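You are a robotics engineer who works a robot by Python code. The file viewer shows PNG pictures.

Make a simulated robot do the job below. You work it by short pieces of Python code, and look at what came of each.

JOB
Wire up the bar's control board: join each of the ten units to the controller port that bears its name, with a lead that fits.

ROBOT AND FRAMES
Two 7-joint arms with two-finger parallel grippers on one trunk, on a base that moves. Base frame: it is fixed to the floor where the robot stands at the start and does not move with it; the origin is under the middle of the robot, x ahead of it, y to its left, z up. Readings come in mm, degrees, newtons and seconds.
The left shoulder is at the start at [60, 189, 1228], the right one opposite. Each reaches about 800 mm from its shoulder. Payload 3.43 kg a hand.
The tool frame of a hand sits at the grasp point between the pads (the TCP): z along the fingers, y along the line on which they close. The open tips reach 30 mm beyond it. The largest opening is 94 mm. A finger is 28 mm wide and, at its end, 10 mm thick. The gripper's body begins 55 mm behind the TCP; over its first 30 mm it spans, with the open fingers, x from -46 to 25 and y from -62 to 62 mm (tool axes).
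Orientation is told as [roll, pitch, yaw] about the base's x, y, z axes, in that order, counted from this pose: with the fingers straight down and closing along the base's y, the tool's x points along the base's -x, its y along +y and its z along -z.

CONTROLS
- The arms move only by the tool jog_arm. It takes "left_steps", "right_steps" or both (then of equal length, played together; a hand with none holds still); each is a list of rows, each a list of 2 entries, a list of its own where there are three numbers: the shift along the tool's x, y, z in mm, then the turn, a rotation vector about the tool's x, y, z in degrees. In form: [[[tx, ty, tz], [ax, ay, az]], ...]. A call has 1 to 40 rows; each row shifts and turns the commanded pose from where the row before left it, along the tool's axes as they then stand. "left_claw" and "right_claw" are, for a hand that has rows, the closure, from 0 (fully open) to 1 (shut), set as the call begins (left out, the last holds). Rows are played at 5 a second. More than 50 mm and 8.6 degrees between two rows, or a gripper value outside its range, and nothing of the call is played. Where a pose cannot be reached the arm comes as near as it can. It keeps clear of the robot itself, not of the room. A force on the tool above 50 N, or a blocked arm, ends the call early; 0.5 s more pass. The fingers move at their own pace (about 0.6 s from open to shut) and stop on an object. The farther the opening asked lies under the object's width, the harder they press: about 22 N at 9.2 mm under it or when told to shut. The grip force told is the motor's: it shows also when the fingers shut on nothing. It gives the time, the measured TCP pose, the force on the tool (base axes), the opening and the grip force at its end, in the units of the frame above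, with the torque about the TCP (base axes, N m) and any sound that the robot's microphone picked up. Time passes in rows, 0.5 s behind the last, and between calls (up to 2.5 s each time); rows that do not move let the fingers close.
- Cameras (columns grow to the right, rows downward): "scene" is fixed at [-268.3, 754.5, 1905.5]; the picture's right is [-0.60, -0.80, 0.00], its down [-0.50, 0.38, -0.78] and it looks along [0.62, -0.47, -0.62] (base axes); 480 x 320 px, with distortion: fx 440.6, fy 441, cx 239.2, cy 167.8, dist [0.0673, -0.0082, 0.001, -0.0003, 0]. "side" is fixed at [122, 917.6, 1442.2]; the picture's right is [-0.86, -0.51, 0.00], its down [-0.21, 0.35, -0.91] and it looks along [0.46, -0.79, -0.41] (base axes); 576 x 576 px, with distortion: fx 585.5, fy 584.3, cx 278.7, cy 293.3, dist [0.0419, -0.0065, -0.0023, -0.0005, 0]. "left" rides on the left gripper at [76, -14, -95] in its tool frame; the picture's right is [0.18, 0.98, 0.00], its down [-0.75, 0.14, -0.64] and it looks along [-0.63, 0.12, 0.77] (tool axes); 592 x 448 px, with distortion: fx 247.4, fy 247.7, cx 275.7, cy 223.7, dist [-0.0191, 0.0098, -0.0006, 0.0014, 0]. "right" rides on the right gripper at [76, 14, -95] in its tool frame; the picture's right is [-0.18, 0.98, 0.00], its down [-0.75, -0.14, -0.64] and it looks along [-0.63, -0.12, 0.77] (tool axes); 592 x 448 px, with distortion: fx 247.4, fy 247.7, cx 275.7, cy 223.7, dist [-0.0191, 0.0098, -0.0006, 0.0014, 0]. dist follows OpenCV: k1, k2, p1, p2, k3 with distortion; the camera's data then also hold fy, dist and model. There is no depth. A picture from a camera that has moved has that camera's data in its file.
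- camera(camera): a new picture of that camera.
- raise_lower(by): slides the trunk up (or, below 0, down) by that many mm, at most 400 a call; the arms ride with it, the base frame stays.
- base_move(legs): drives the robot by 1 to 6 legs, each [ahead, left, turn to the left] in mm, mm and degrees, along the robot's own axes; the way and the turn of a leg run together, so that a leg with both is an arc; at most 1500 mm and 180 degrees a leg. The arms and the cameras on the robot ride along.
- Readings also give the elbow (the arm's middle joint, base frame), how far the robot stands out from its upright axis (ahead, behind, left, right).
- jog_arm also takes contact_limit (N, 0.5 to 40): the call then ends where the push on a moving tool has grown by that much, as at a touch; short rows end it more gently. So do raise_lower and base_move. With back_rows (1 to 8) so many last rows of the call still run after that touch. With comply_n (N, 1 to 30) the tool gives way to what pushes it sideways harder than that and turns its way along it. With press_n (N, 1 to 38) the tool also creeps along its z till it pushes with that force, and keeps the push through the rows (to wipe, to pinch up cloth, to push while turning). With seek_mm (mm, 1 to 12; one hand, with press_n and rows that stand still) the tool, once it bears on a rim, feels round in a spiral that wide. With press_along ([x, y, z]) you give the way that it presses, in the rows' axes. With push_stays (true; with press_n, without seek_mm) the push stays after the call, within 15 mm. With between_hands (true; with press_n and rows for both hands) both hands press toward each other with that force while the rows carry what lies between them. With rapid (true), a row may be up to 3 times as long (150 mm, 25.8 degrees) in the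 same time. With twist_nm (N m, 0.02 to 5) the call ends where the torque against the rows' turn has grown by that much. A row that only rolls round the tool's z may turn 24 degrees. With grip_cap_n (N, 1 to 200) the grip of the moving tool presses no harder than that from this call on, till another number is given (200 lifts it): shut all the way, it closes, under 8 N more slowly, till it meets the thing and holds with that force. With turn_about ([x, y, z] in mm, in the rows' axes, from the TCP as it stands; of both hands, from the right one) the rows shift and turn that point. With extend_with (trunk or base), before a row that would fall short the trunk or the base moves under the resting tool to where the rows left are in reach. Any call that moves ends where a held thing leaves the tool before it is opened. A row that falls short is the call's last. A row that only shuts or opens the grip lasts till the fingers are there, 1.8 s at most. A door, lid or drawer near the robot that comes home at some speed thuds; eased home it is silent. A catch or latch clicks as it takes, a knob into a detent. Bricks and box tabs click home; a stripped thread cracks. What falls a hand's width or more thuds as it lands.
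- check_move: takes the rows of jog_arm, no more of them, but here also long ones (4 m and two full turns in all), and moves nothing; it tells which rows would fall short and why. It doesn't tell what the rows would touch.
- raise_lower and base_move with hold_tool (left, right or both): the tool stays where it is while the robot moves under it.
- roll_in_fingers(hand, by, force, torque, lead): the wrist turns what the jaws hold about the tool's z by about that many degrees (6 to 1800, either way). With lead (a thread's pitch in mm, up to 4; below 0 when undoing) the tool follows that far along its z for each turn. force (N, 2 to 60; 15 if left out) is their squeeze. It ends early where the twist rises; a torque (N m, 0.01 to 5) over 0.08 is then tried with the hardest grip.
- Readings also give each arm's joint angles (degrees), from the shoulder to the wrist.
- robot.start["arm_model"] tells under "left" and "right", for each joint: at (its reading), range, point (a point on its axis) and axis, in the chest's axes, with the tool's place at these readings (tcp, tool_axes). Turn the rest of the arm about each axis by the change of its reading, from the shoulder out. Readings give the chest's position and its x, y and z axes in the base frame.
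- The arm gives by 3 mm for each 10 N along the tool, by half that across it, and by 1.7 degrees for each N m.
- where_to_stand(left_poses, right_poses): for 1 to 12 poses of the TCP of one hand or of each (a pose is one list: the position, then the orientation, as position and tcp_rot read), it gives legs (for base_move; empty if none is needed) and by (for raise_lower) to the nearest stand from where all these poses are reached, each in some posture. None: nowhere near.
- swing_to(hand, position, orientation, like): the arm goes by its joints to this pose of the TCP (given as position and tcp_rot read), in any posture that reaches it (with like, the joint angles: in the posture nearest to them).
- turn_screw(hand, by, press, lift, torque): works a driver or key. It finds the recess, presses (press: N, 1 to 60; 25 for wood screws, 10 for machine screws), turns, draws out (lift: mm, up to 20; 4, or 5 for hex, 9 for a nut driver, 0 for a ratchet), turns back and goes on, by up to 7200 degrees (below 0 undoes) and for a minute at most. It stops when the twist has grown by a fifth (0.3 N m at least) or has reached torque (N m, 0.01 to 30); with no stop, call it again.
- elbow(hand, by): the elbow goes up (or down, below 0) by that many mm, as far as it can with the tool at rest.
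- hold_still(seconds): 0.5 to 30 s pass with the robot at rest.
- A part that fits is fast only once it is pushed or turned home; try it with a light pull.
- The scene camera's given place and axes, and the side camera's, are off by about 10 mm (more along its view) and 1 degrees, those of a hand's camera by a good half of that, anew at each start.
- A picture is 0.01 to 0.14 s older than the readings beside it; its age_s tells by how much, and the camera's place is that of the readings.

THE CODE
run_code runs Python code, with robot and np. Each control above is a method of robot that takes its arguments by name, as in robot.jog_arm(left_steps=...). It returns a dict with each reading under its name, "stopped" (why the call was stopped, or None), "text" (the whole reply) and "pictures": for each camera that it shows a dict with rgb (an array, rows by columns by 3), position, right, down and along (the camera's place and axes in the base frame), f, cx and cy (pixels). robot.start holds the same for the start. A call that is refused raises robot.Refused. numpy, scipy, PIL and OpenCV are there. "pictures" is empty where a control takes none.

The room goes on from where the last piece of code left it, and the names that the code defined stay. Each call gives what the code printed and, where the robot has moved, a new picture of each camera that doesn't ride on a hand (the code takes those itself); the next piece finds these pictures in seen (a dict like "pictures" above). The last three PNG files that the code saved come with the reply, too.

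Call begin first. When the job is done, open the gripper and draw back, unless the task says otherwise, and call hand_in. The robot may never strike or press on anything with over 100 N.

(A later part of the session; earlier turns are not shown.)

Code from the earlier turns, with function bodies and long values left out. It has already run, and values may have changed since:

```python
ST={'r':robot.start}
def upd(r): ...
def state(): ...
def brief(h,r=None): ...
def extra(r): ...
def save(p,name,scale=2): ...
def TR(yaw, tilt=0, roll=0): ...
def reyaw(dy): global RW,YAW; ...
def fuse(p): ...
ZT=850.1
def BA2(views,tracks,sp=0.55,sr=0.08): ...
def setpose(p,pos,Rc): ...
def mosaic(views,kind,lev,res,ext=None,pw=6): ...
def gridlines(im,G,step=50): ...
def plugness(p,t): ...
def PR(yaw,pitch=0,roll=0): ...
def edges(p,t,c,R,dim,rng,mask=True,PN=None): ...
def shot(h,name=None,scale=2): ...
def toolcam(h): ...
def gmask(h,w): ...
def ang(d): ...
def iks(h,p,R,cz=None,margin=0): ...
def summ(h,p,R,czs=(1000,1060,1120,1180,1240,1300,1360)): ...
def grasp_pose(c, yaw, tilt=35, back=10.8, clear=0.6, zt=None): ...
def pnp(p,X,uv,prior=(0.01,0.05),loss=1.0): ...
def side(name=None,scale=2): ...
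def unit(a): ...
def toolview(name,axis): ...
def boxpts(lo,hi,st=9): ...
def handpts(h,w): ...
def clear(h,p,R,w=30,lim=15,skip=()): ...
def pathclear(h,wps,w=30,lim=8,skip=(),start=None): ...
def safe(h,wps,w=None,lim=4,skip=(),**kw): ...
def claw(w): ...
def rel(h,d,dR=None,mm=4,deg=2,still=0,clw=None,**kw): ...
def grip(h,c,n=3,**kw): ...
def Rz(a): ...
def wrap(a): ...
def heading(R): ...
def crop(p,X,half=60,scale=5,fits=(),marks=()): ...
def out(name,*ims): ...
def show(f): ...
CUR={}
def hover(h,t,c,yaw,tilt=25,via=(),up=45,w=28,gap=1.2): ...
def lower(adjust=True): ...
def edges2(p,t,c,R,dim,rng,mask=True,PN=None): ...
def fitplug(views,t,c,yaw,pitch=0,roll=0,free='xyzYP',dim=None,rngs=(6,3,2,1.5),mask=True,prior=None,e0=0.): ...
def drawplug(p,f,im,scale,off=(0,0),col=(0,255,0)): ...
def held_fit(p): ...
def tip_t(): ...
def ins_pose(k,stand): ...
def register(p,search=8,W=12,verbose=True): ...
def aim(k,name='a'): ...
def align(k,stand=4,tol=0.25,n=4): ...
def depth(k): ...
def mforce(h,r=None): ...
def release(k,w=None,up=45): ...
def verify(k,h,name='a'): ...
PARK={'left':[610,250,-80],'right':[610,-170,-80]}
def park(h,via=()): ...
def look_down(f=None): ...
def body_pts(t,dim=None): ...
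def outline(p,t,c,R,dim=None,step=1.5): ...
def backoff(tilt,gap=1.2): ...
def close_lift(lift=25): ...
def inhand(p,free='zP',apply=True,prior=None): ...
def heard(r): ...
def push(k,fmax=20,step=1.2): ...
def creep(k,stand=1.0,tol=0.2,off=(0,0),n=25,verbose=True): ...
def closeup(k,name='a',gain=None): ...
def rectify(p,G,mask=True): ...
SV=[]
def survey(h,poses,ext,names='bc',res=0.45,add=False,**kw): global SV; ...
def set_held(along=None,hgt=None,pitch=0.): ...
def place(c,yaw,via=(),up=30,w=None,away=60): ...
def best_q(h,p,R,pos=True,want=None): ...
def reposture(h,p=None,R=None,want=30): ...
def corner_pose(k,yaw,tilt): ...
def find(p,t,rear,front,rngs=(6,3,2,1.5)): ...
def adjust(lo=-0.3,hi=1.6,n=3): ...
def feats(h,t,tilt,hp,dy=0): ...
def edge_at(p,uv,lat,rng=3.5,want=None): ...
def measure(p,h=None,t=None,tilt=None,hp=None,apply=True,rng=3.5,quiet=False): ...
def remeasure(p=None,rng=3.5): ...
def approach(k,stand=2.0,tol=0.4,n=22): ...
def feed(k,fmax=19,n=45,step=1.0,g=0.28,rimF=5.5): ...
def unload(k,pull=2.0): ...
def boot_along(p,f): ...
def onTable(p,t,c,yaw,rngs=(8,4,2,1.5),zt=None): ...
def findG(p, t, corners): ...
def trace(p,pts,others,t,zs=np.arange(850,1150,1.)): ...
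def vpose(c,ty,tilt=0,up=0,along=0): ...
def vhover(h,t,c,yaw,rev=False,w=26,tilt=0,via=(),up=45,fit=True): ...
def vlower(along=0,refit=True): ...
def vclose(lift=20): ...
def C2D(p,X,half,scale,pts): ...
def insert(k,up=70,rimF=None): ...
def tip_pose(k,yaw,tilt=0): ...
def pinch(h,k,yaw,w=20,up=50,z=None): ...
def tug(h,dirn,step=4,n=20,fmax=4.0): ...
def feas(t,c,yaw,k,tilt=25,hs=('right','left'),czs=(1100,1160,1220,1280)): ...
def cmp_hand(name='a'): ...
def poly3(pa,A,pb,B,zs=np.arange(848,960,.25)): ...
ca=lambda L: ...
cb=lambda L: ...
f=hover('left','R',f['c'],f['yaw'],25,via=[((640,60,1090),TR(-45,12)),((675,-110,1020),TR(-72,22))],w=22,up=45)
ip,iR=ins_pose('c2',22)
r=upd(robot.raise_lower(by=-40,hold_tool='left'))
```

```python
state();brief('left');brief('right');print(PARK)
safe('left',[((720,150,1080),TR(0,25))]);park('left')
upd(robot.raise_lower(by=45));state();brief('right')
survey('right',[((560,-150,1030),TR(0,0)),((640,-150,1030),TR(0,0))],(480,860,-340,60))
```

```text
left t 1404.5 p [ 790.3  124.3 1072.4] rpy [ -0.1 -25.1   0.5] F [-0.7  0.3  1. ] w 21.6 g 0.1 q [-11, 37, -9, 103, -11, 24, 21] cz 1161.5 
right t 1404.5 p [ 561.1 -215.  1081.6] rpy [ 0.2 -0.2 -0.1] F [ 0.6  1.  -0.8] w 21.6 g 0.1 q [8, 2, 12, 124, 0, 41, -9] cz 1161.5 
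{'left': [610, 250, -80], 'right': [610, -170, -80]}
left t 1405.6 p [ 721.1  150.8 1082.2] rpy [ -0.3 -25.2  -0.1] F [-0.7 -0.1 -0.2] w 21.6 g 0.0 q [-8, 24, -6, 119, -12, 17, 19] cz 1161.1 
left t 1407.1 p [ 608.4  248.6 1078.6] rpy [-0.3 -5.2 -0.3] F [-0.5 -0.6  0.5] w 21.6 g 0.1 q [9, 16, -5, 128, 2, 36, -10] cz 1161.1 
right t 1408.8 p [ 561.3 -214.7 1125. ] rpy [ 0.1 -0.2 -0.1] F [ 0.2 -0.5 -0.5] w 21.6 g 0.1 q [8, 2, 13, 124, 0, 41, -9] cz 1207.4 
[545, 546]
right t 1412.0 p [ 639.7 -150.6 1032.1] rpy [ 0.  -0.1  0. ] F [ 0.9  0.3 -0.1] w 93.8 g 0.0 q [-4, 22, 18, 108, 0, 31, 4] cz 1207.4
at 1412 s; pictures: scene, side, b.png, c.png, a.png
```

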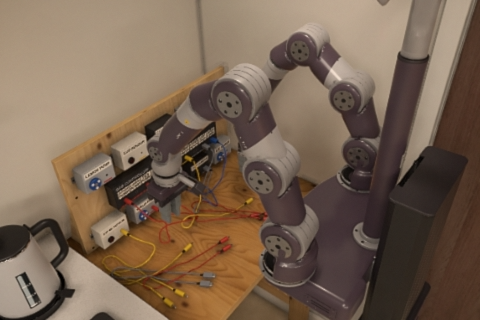

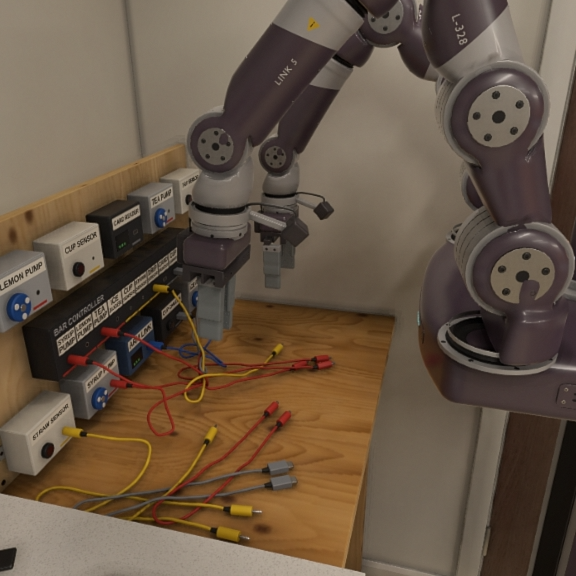

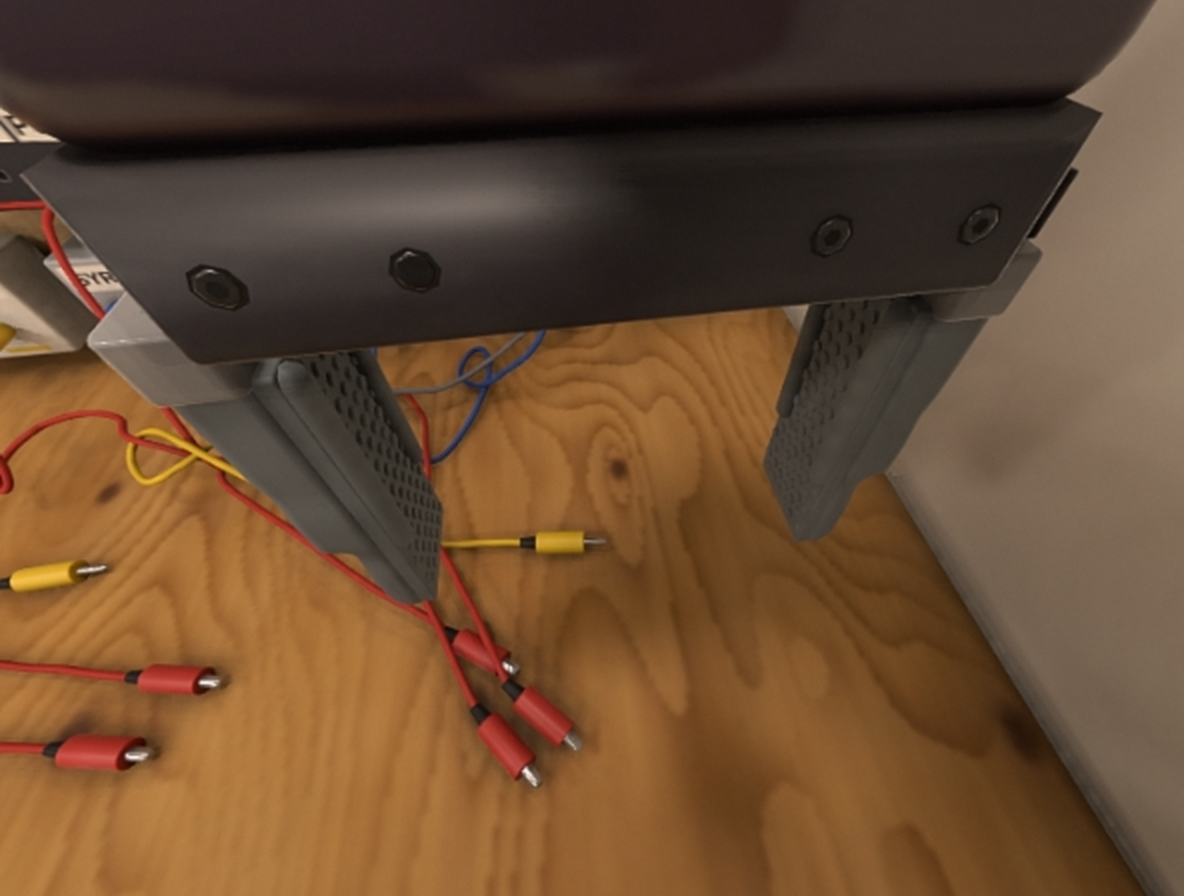

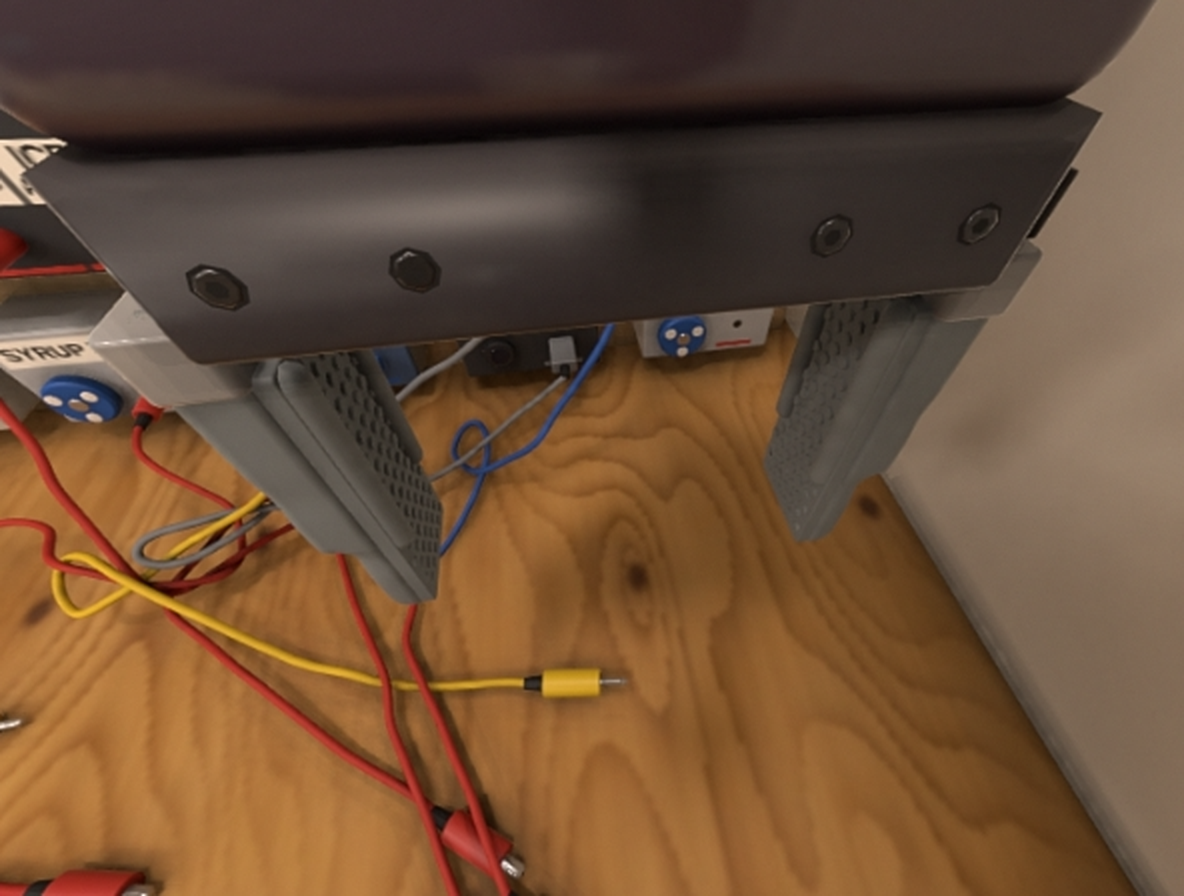

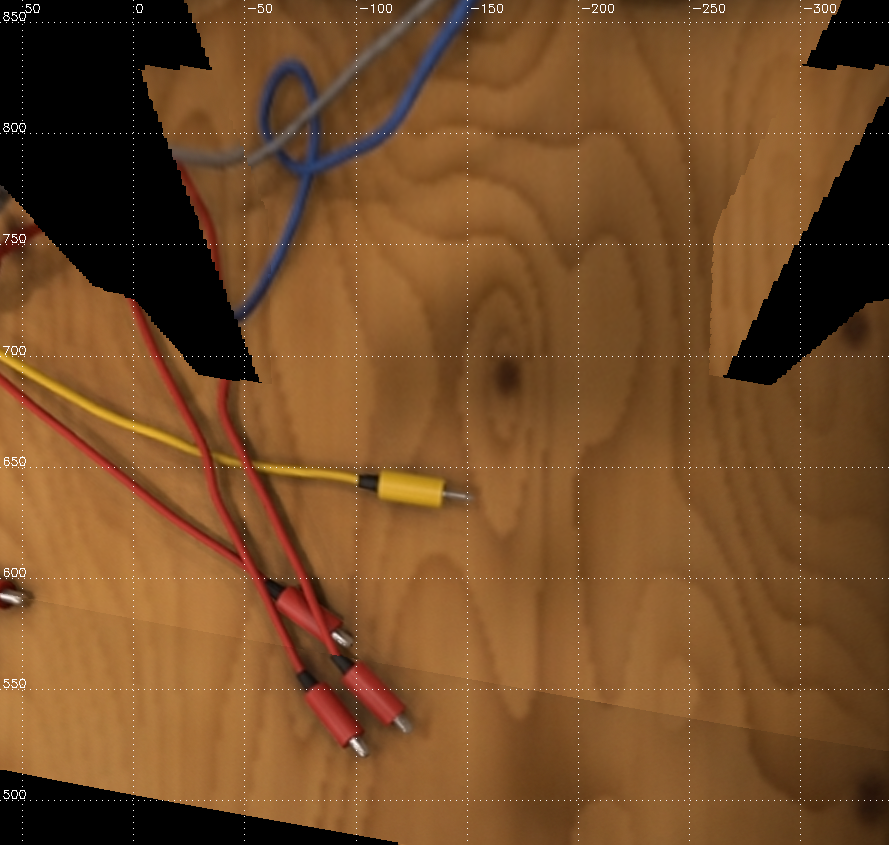

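```python
p=SV[0];f4=find(p,'R',(486,720),(524,768));f3=find(p,'R',(522,697),(564,733));fy=find(SV[1],'Y',(541,684),(600,682))
survey('right',[((700,-40,1040),TR(0,10)),((700,-20,1040),TR(35,15))],(600,870,-150,200))
```

```text
guess [538.6 -90.1 856.2] -143 c [537.8 -90.8 856.2] yaw -141.9 pitch 0.0 rms 0.35 n [(545, 0.82)]
guess [ 547.6 -108.2  856.2] -135 c [ 547.8 -107.9  856.2] yaw -134.7 pitch 0.0 rms 0.34 n [(545, 0.77)]
guess [ 639.3 -124.7  856.2] -98 c [ 639.6 -124.9  856.2] yaw -98.4 pitch 0.0 rms 0.26 n [(546, 0.8)]
[547, 548]
right t 1415.9 p [ 699.3  -19.9 1041.8] rpy [ -0.6 -15.   35.2] F [ 0.1 -0.1 -0.4] w 93.8 g 0.1 q [-18, 26, 18, 99, 10, 22, -26] cz 1206.6
at 1416 s; pictures: scene, side, b.png, c.png, a.png
```

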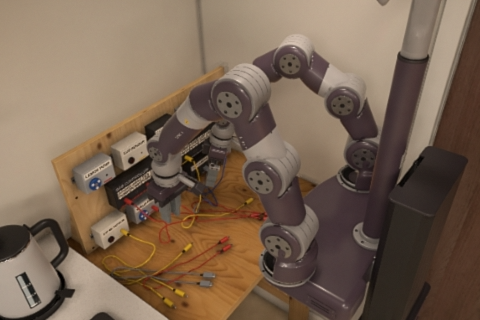

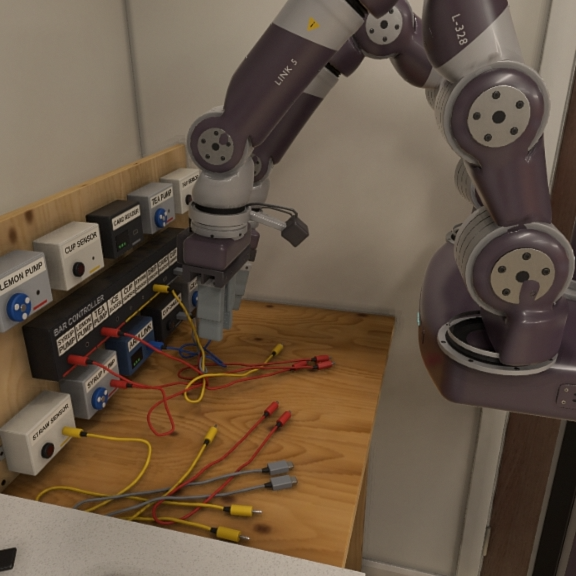

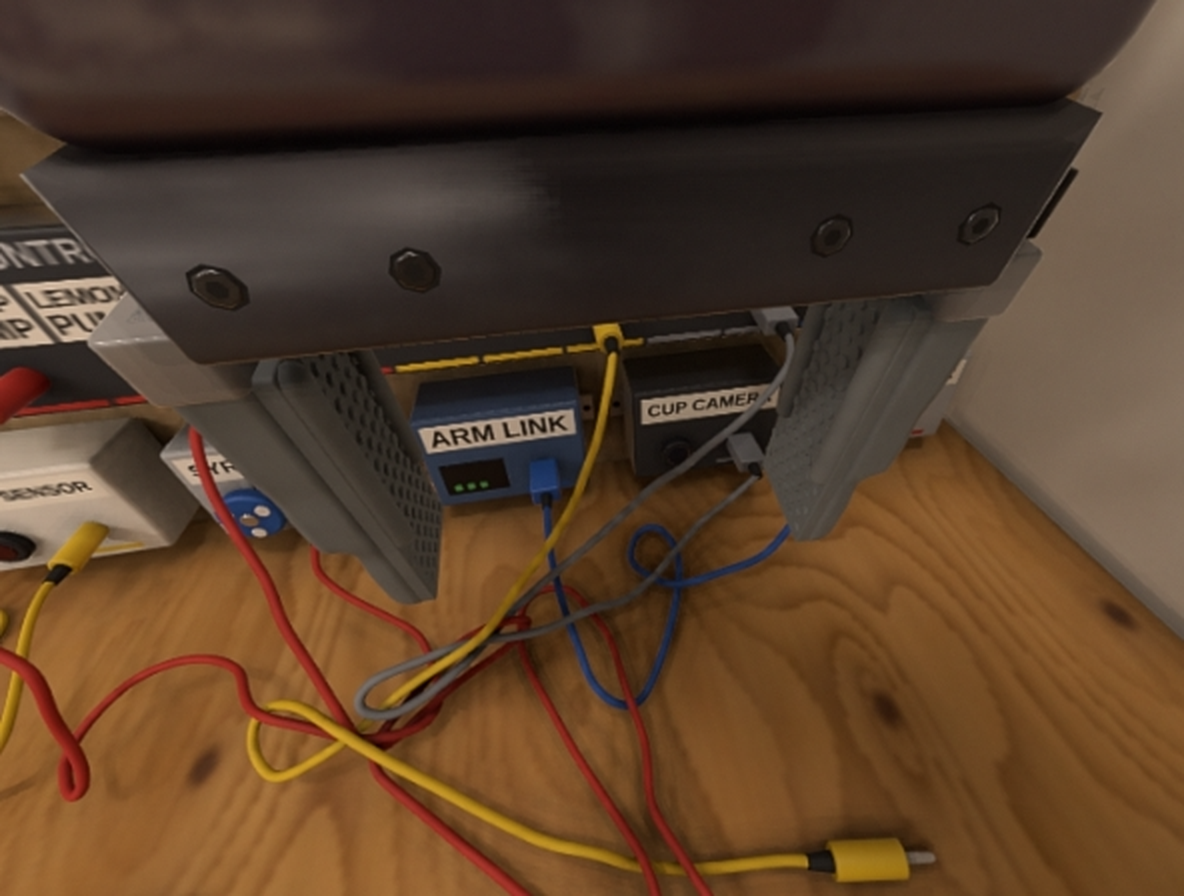

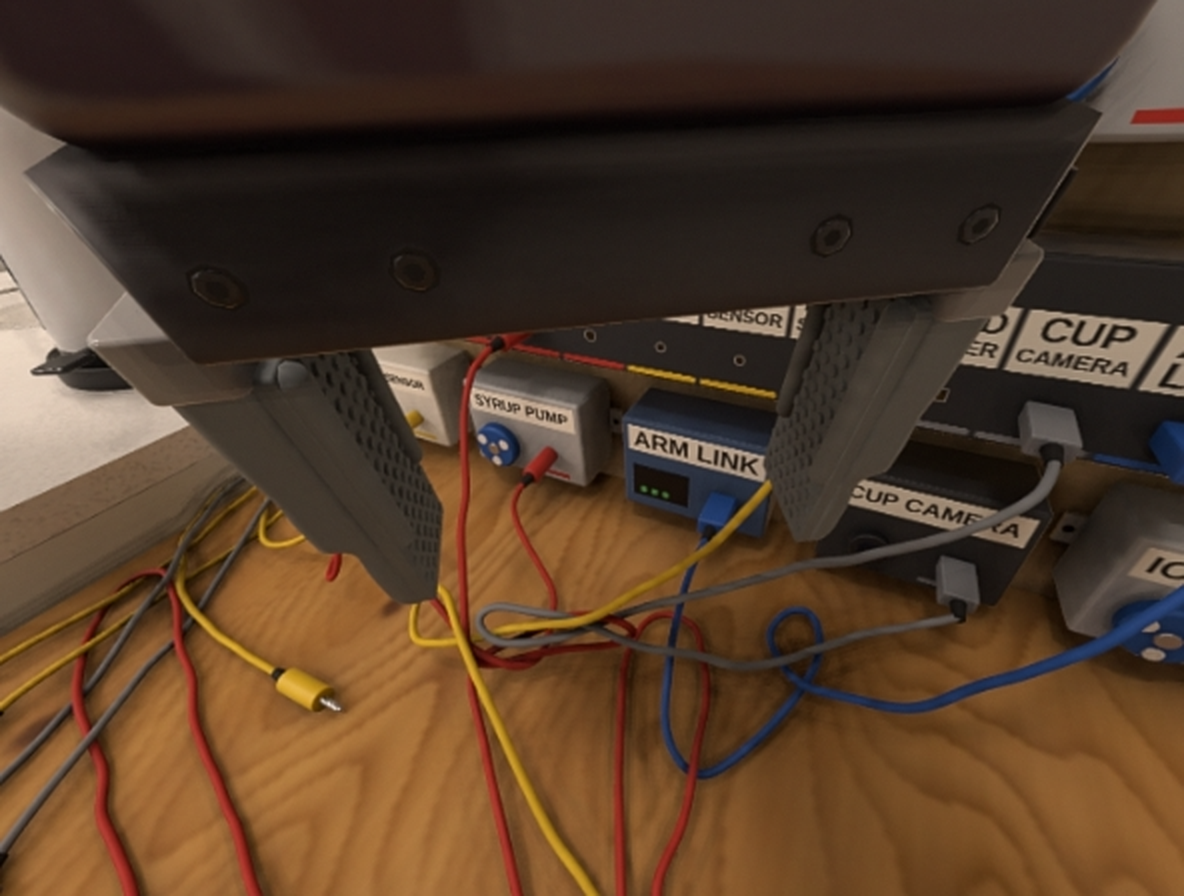

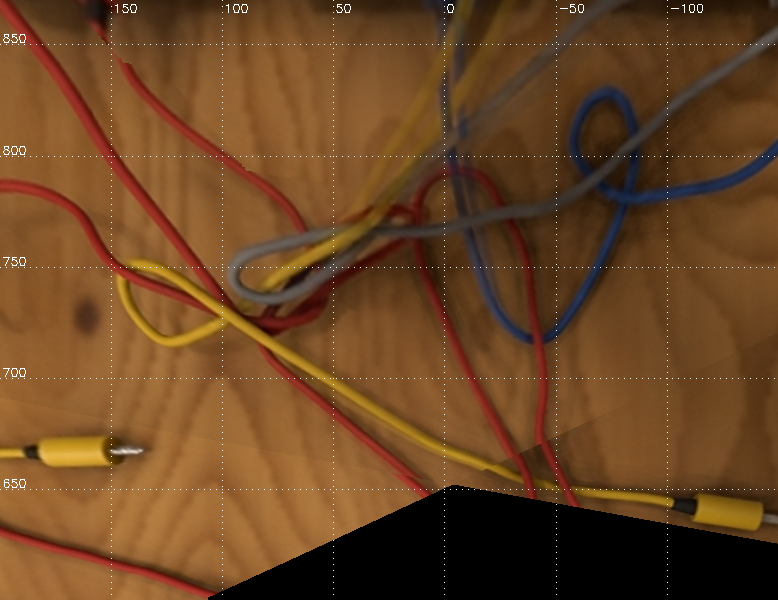

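```python
feas('R',f3['c'],f3['yaw'],'b4');feas('R',f4['c'],f4['yaw'],'c3')
feas('Y',fy['c'],fy['yaw'],'t4',czs=(1220,1280,1340))
for h in ('left','right'):
  print(h,[j['range'] for j in robot.start['arm_model'][h]['joints']] if 'joints' in robot.start['arm_model'][h] else robot.start['arm_model'][h])
```

```text
right grasp  | 1100: q6 44..50 q5 -13 q7 167 | 1160: q6 43..50 q5 -13 q7 167 | 1220: q6 43..50 q5 -13 q7 167 | 1280: q6 43..50 q5 -13 q7 167 []
right b4  | 1100: q6 21..44 q5 9 q7 -19 | 1160: q6 13..37 q5 12 q7 -22 | 1220: q6 9..31 q5 15 q7 -25 | 1280: q6 7..26 q5 18 q7 -28 [(1.4, 'finger', 'ub4'), (4.0, 'finger', 'discb4')]
left grasp  | 1100: q6 40..50 q5 35 q7 -126 | 1160: q6 35..50 q5 37 q7 -129 | 1220: q6 32..50 q5 39 q7 -131 | 1280: q6 30..49 q5 40 q7 -133 []
left b4  | 1100: - | 1160: - | 1220: - | 1280: - [(1.4, 'finger', 'ub4'), (4.0, 'finger', 'discb4')]
right grasp  | 1100: - | 1160: - | 1220: - | 1280: - []
right c3  | 1100: q6 46..50 q5 -15 q7 36 | 1160: q6 39..50 q5 -16 q7 37 | 1220: q6 32..49 q5 -18 q7 39 | 1280: q6 27..43 q5 -20 q7 42 [(1.4, 'finger', 'ctrl'), (10.4, 'block', 'ut1'), (10.7, 'block', 'ut2')]
left grasp  | 1100: q6 42..51 q5 33 q7 -133 | 1160: q6 36..51 q5 35 q7 -136 | 1220: q6 33..51 q5 37 q7 -138 | 1280: q6 31..51 q5 38 q7 -139 []
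left c3  | 1100: q6 34..50 q5 -9 q7 20 | 1160: q6 27..49 q5 -10 q7 21 | 1220: q6 18..43 q5 -12 q7 24 | 1280: q6 13..36 q5 -16 q7 28 [(1.4, 'finger', 'ctrl'), (10.4, 'block', 'ut1'), (10.7, 'block', 'ut2')]
right grasp  | 1220: q6 34..50 q5 -32 q7 147 | 1280: q6 32..50 q5 -33 q7 148 | 1340: q6 31..50 q5 -34 q7 150 []
right t4  | 1220: q6 34..50 q5 7 q7 -17 | 1280: q6 25..50 q5 8 q7 -18 | 1340: q6 18..43 q5 10 q7 -20 [(1.4, 'finger', 'ut4'), (10.0, 'finger', 'lenst4')]
left grasp  | 1220: q6 25..42 q5 45 q7 -104 | 1280: q6 24..39 q5 49 q7 -109 | 1340: q6 24..35 q5 52 q7 -113 []
left t4  | 1220: - | 1280: - | 1340: - [(1.4, 'finger', 'ut4'), (10.0, 'finger', 'lenst4')]
left {'at': [2.17, 37.7, 11.87, 86.36, 0.0, 44.04, -2.17], 'range': [[-129.0, 129.0], [-18.0, 155.0], [-26.0, 95.0], [2.0, 147.0], [-164.0, 164.0], [-115.0, 55.0], [-172.0, 172.0]], 'point': [[58.2, 188.6, -99.5], [58.1, 188.6, 0.5], [154.9, 192.3, 126.3], [298.0, 197.7, 203.1], [383.1, 200.9, 165.1], [511.2, 205.8, 33.2], [511.3, 205.8, -36.8]], 'axis': [[-0.0016, -0.0002, 1.0], [-0.0378, 0.9993, 0.0001], [-0.0378, 0.9993, 0.0001], [-0.0378, 0.9993, 0.0001], [-0.6961, -0.0264, 0.7175], [-0.0378, 0.9993, 0.0001], [-0.002, -0.0002, 1.0]], 'slides': [False, False, False, False, False, False, False], 'tcp': [511.6, 205.8, -171.8], 'tool_axes': [[-1.0, 0.0001, -0.002], [0.0001, 1.0, 0.0002], [0.002, 0.0002, -1.0]]}
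right {'at': [-9.47, -2.6, 36.91, 119.86, -0.02, 25.81, 9.49], 'range': [[-129.0, 129.0], [-18.0, 155.0], [-26.0, 95.0], [2.0, 147.0], [-164.0, 164.0], [-115.0, 55.0], [-172.0, 172.0]], 'point': [[58.2, -189.0, -99.5], [58.1, -189.0, 0.5], [50.7, -190.2, 159.0], [167.1, -170.8, 270.8], [235.2, -159.5, 208.2], [314.5, -146.2, 42.7], [314.6, -146.2, -27.3]], 'axis': [[0.0016, 0.0002, -1.0], [-0.1646, 0.9864, -0.0001], [-0.1646, 0.9864, -0.0001], [-0.1646, 0.9864, -0.0001], [0.4312, 0.0719, -0.8994], [-0.1649, 0.9863, -0.0002], [0.002, 0.0001, -1.0]], 'slides': [False, False, False, False, False, False, False], 'tcp': [314.9, -146.2, -162.3], 'tool_axes': [[-1.0, 0.0, -0.002], [0.0, 1.0, 0.0001], [0.002, 0.0001, -1.0]]}
at 1416 s; pictures: none, as the robot has not moved
```

```python
safe('right',[((600,-80,1030),TR(38,0))],claw=claw(26),quiet=True)
f=vhover('right','R',f4['c'],f4['yaw'],rev=True,w=26,up=40)
```

```text
clear [(1.1, 'finger', 'table')]
right t 1418.9 p [538.8 -91.5 919. ] rpy [ 0.3  0.3 38.1] F [-1.3 -0.6  0.3] w 25.4 g 0.1 q [-17, 27, 35, 116, 3, 3, -24] cz 1207.5 
c [537.2 -91.1 856.2] yaw -142.6 pitch 0.0 rms 0.45 n [(549, 0.45)]
at 1419 s; pictures: scene, side, a.png, b.png
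```

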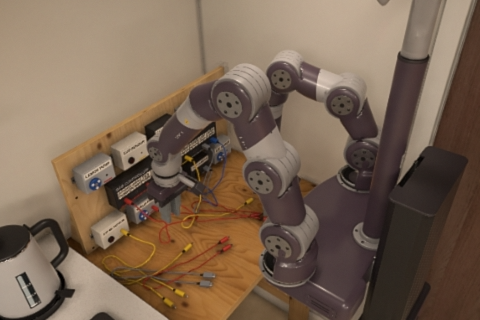

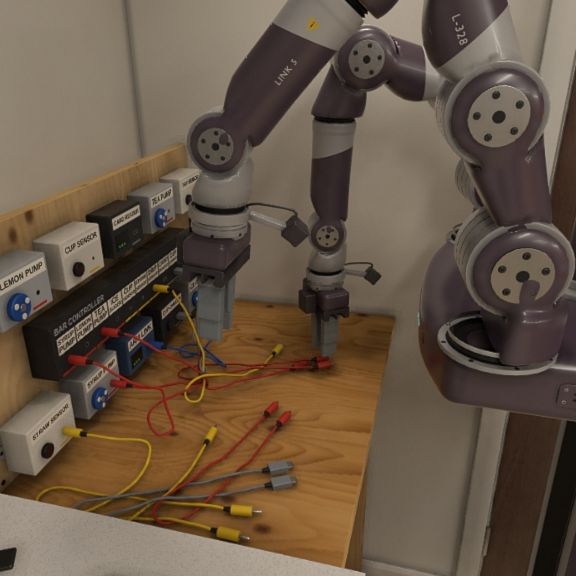

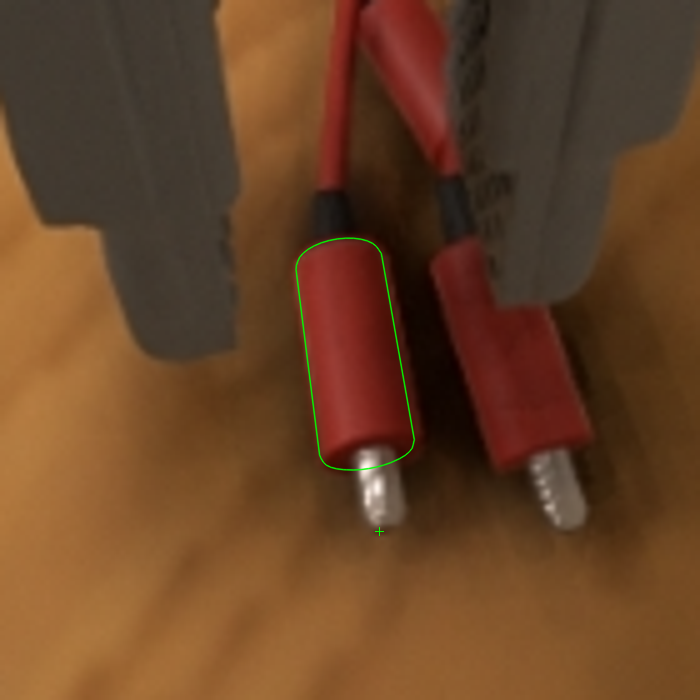

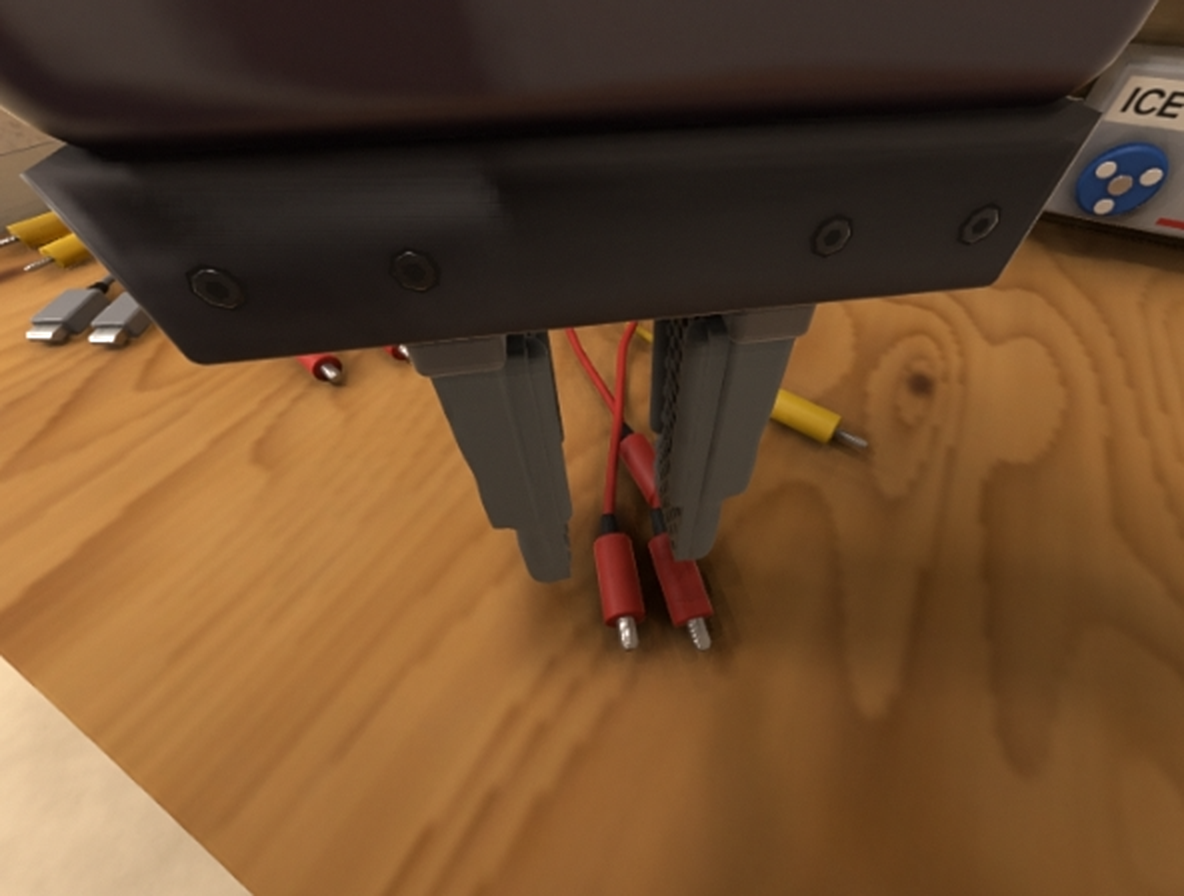

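```python
h='right'
upd(robot.raise_lower(by=-80,hold_tool='right'));state();brief('right');brief('left')
c=np.array([537.6,-91.2]);a=Rz(-142.2)[:2,0];k=c+a*30.5+np.array([-a[1],a[0]])*(-0.7)
P,R=tip_pose((k[0],k[1],ZT),37.8)
safe(h,[(P+[0,0,22],R)],claw=claw(10),quiet=True);state();p=shot(h);d=P-p['tp'];rel(h,[d[0],d[1],0]);state();p=shot(h);brief(h)
out('a',crop(p,[k[0],k[1],ZT+6],60,6))
```

```text
right t 1421.7 p [538.6 -91.7 919.4] rpy [ 0.4  0.3 38. ] F [-0.3 -0.  -0.1] w 25.4 g 0.1 q [-17, 16, 26, 125, 1, 14, -22] cz 1128.0 
left t 1421.7 p [ 607.9  249.9 1042.9] rpy [ 0.  -5.1 -0.3] F [0.7 0.1 0.8] w 21.6 g 0.1 q [8, 16, -4, 127, 1, 36, -10] cz 1128.0 
right t 1424.0 p [ 513.  -109.   900.9] rpy [-0.2  0.4 38.1] F [ 0.4 -1.1 -0.8] w 9.7 g 0.1 q [-15, 15, 30, 129, -3, 7, -20] cz 1128.0
at 1424 s; pictures: scene, side, a.png
```

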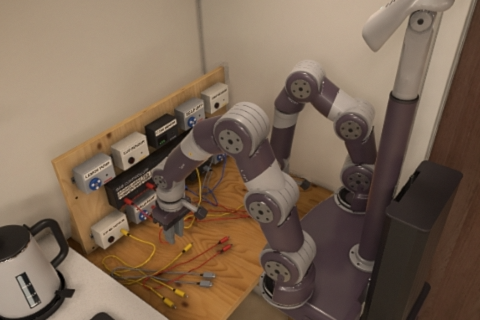

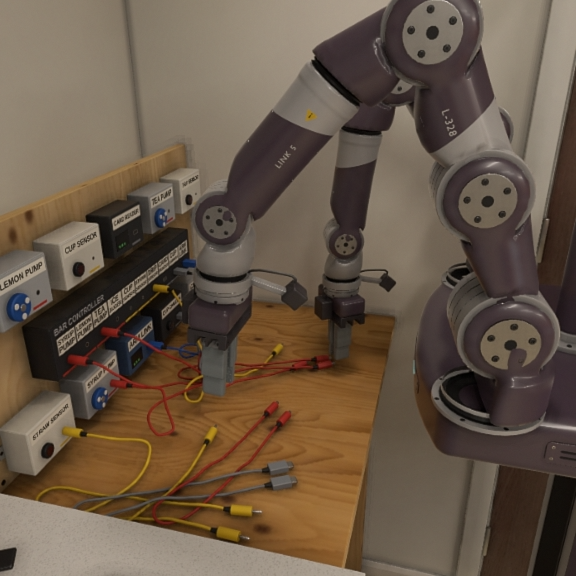

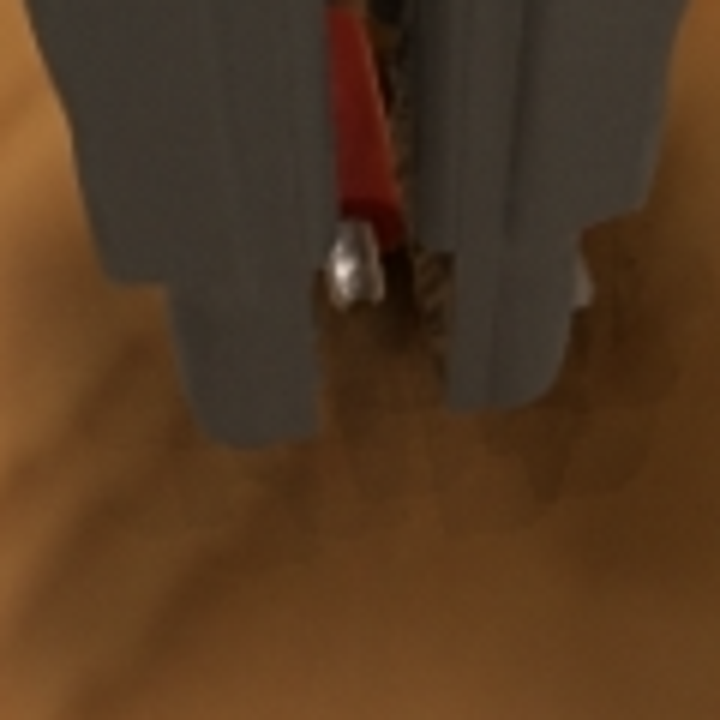

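```python
r=rel(h,[0,0,-16],mm=2,contact_limit=3)
if not r['stopped']: r=rel(h,[0,0,-9],mm=0.7,contact_limit=2.5)
brief(h);state();p=shot(h);print('tip z',(p['tp']+p['tR']@[0,0,30]-[0,0,ZT]).round(1))
out('a',crop(p,[k[0],k[1],ZT+6],60,6))
```

```text
right t 1429.2 p [ 514.9 -110.2  880.2] rpy [-0.2  0.3 38. ] F [ 0.4 -0.4  0.2] w 9.7 g 0.2 q [-15, 18, 33, 126, -5, 4, -18] cz 1128.0 STOP: stopped in row 12 (right hand): the force on the tool changed by as much as was asked; the commanded pose now lies on the row's line, as far along as the tool got
tip z [ 514.  -110.6   -0.1]
at 1430 s; pictures: scene, side, a.png
```

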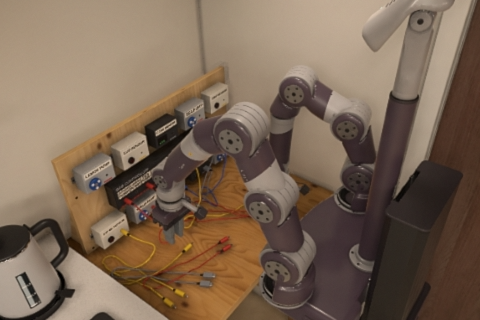

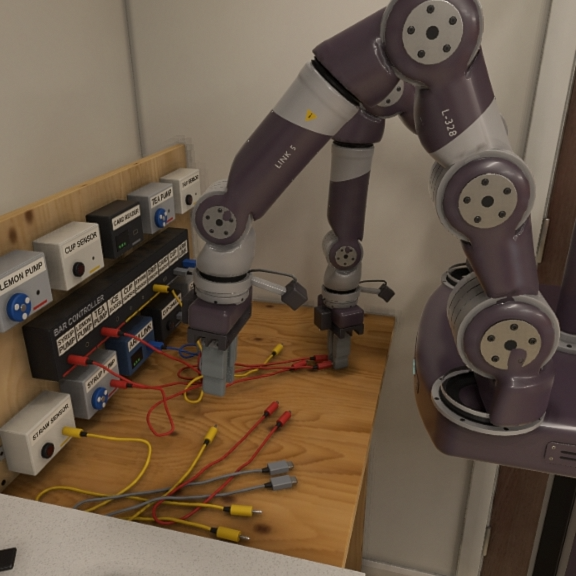

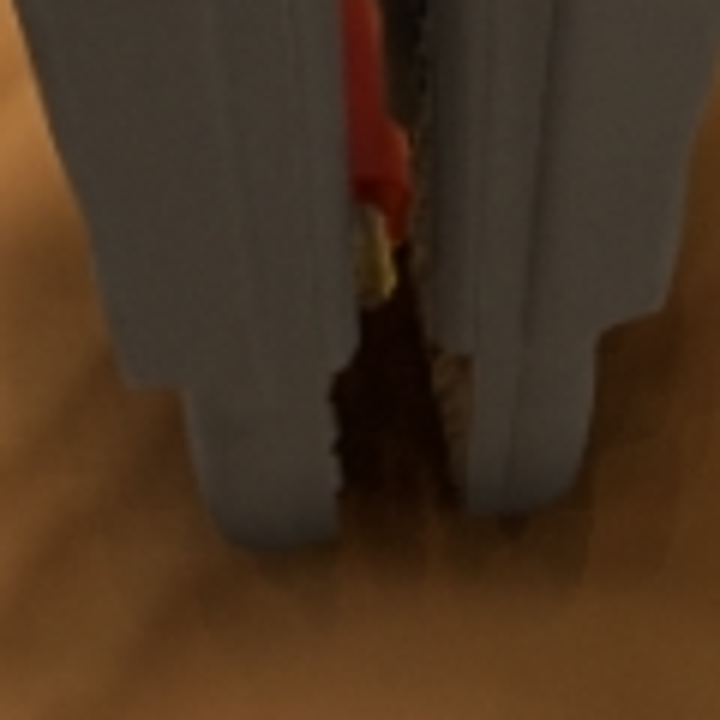

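```python
rel(h,[0,0,0.8]);grip(h,1.0,6);brief(h)
assert 2<ST['r'][h+'_width']<6.5
rel(h,[0,0,10],mm=3,contact_limit=4);rel(h,[-6,55,0],Rz(-6),mm=4,contact_limit=4);brief(h);r=rel(h,[0,0,-13],mm=1,contact_limit=2.5);brief(h)
grip(h,claw(16),5);rel(h,[0,0,20],mm=4,contact_limit=4);rel(h,[0,0,60],mm=10);safe(h,[((560,-90,1000),TR(10,0))],claw=0);state();p=shot(h,'b')
```

```text
right t 1431.5 p [ 514.9 -110.7  880.6] rpy [-0.2 -0.1 38.1] F [-0.2 -0.7  0.5] w 4.1 g 22.6 q [-15, 18, 32, 127, -4, 3, -19] cz 1128.0 
right t 1436.1 p [509.4 -56.1 890.5] rpy [-0.5  0.3 32. ] F [-0.1  0.  -0.1] w 4.1 g 22.6 q [-27, 17, 31, 124, -4, 7, -1] cz 1128.0 
right t 1439.2 p [509.4 -55.  880.6] rpy [-0.4  0.3 32. ] F [-0.6  0.1 -0.3] w 4.1 g 21.9 q [-27, 19, 32, 123, -4, 6, 0] cz 1128.0 STOP: stopped in row 12 (right hand): the force on the tool changed by as much as was asked; the commanded pose now lies on the row's line, as far along as the tool got
right t 1444.9 p [ 560.   -91.4 1000.5] rpy [0.1 0.  9.9] F [-0.6  1.   0. ] w 93.7 g 0.0 q [-16, 7, 18, 122, 0, 32, 6] cz 1128.0
at 1445 s; pictures: scene, side, b.png
```

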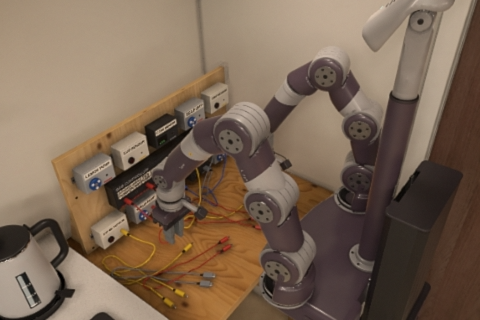

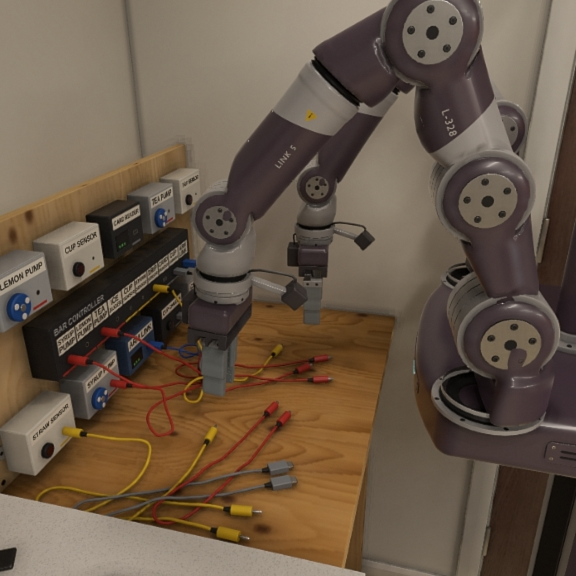

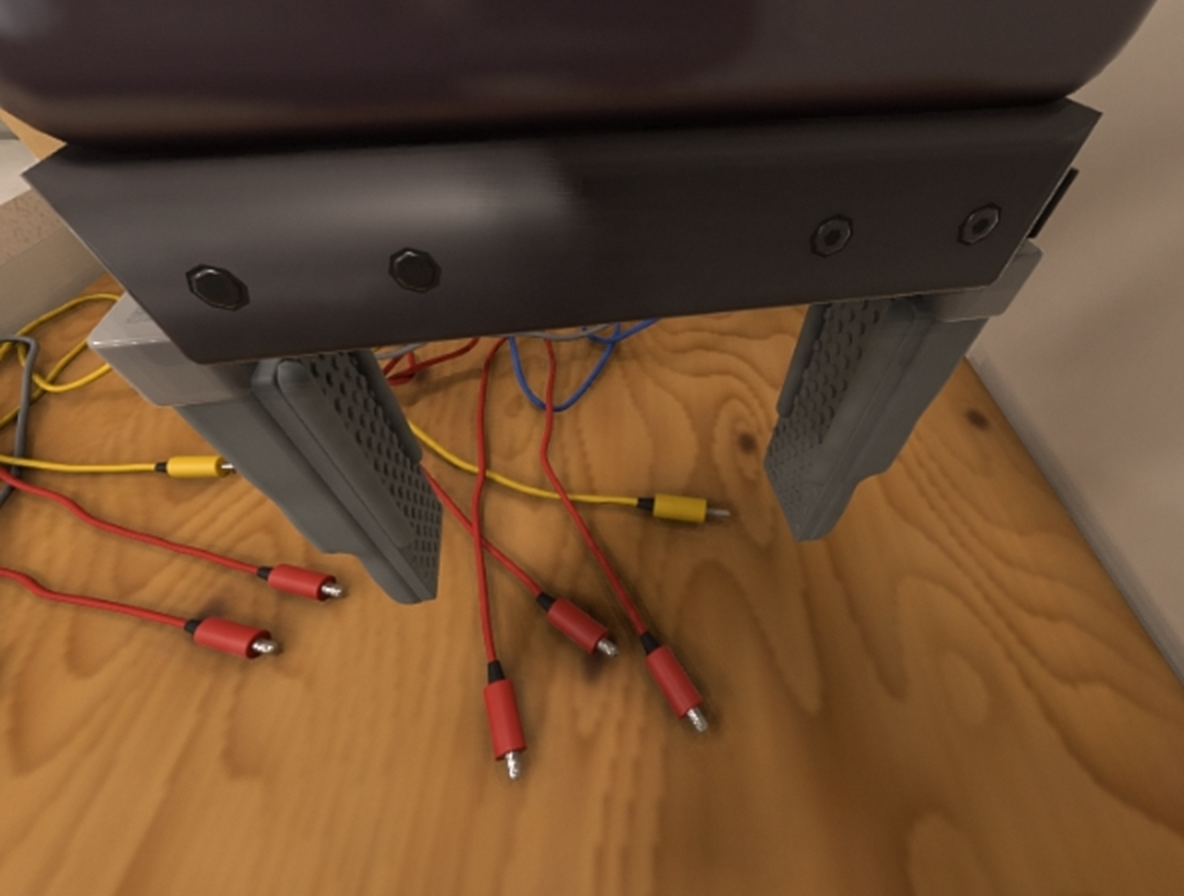

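```python
f4=find(p,'R',(497,682),(511,752));f3=find(p,'R',(655,652),(690,709));f2=find(p,'R',(552,608),(598,641))
feas('R',f3['c'],f3['yaw'],'b4',hs=('right',));feas('R',f4['c'],f4['yaw'],'c3',hs=('left',))
```

```text
guess [535.2 -41.7 856.2] -159 c [534.3 -41.8 856.2] yaw -159.3 pitch 0.0 rms 0.46 n [(553, 0.92)]
guess [ 549.7 -114.1  856.2] -149 c [ 549.5 -114.4  856.2] yaw -149.0 pitch 0.0 rms 0.48 n [(553, 0.83)]
guess [574.3 -69.  856.2] -124 c [574.4 -70.  856.2] yaw -125.5 pitch 0.0 rms 0.56 n [(553, 0.83)]
right grasp  | 1100: - | 1160: - | 1220: - | 1280: - []
right b4  | 1100: q6 21..44 q5 9 q7 -19 | 1160: q6 13..37 q5 12 q7 -22 | 1220: q6 9..31 q5 15 q7 -25 | 1280: q6 7..26 q5 18 q7 -28 [(1.4, 'finger', 'ub4'), (4.0, 'finger', 'discb4')]
left grasp  | 1100: q6 46..51 q5 26 q7 -148 | 1160: q6 41..51 q5 27 q7 -150 | 1220: q6 36..51 q5 29 q7 -152 | 1280: q6 33..51 q5 29 q7 -153 []
left c3  | 1100: q6 34..51 q5 -9 q7 20 | 1160: q6 27..51 q5 -10 q7 21 | 1220: q6 20..43 q5 -12 q7 24 | 1280: q6 13..36 q5 -16 q7 28 [(1.4, 'finger', 'ctrl'), (10.4, 'block', 'ut1'), (10.7, 'block', 'ut2')]
at 1445 s; pictures: none, as the robot has not moved
```

```python
upd(robot.raise_lower(by=75));state()
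safe('right',[((600,-230,1110),TR(0,5))],claw=claw(22))
CUR['name']='RC4'
f=hover('left','R',f4['c'],f4['yaw'],25,via=[((590,150,1080),TR(-60,10)),((570,30,1020),TR(-120,20))],w=22,up=45)
```

```text
right t 1448.9 p [ 600.5 -232.3 1108. ] rpy [ 0.5 -4.7  0.3] F [0.2 0.1 0.3] w 22.2 g 0.1 q [11, 7, 14, 119, 2, 36, -14] cz 1201.9 
clear [(1.1, 'finger', 'table')]
left t 1455.0 p [547.2 -35.2 927.7] rpy [   0.1  -25.1 -159.6] F [-0.4 -0.1 -0.3] w 21.6 g 0.1 q [-31, 48, 14, 97, 30, 42, -155] cz 1202.7 
c [531.7 -41.3 856.2] yaw -160.0 pitch 0.0 rms 0.51 n [(554, 0.82)]
at 1455 s; pictures: scene, side, a.png, b.png
```

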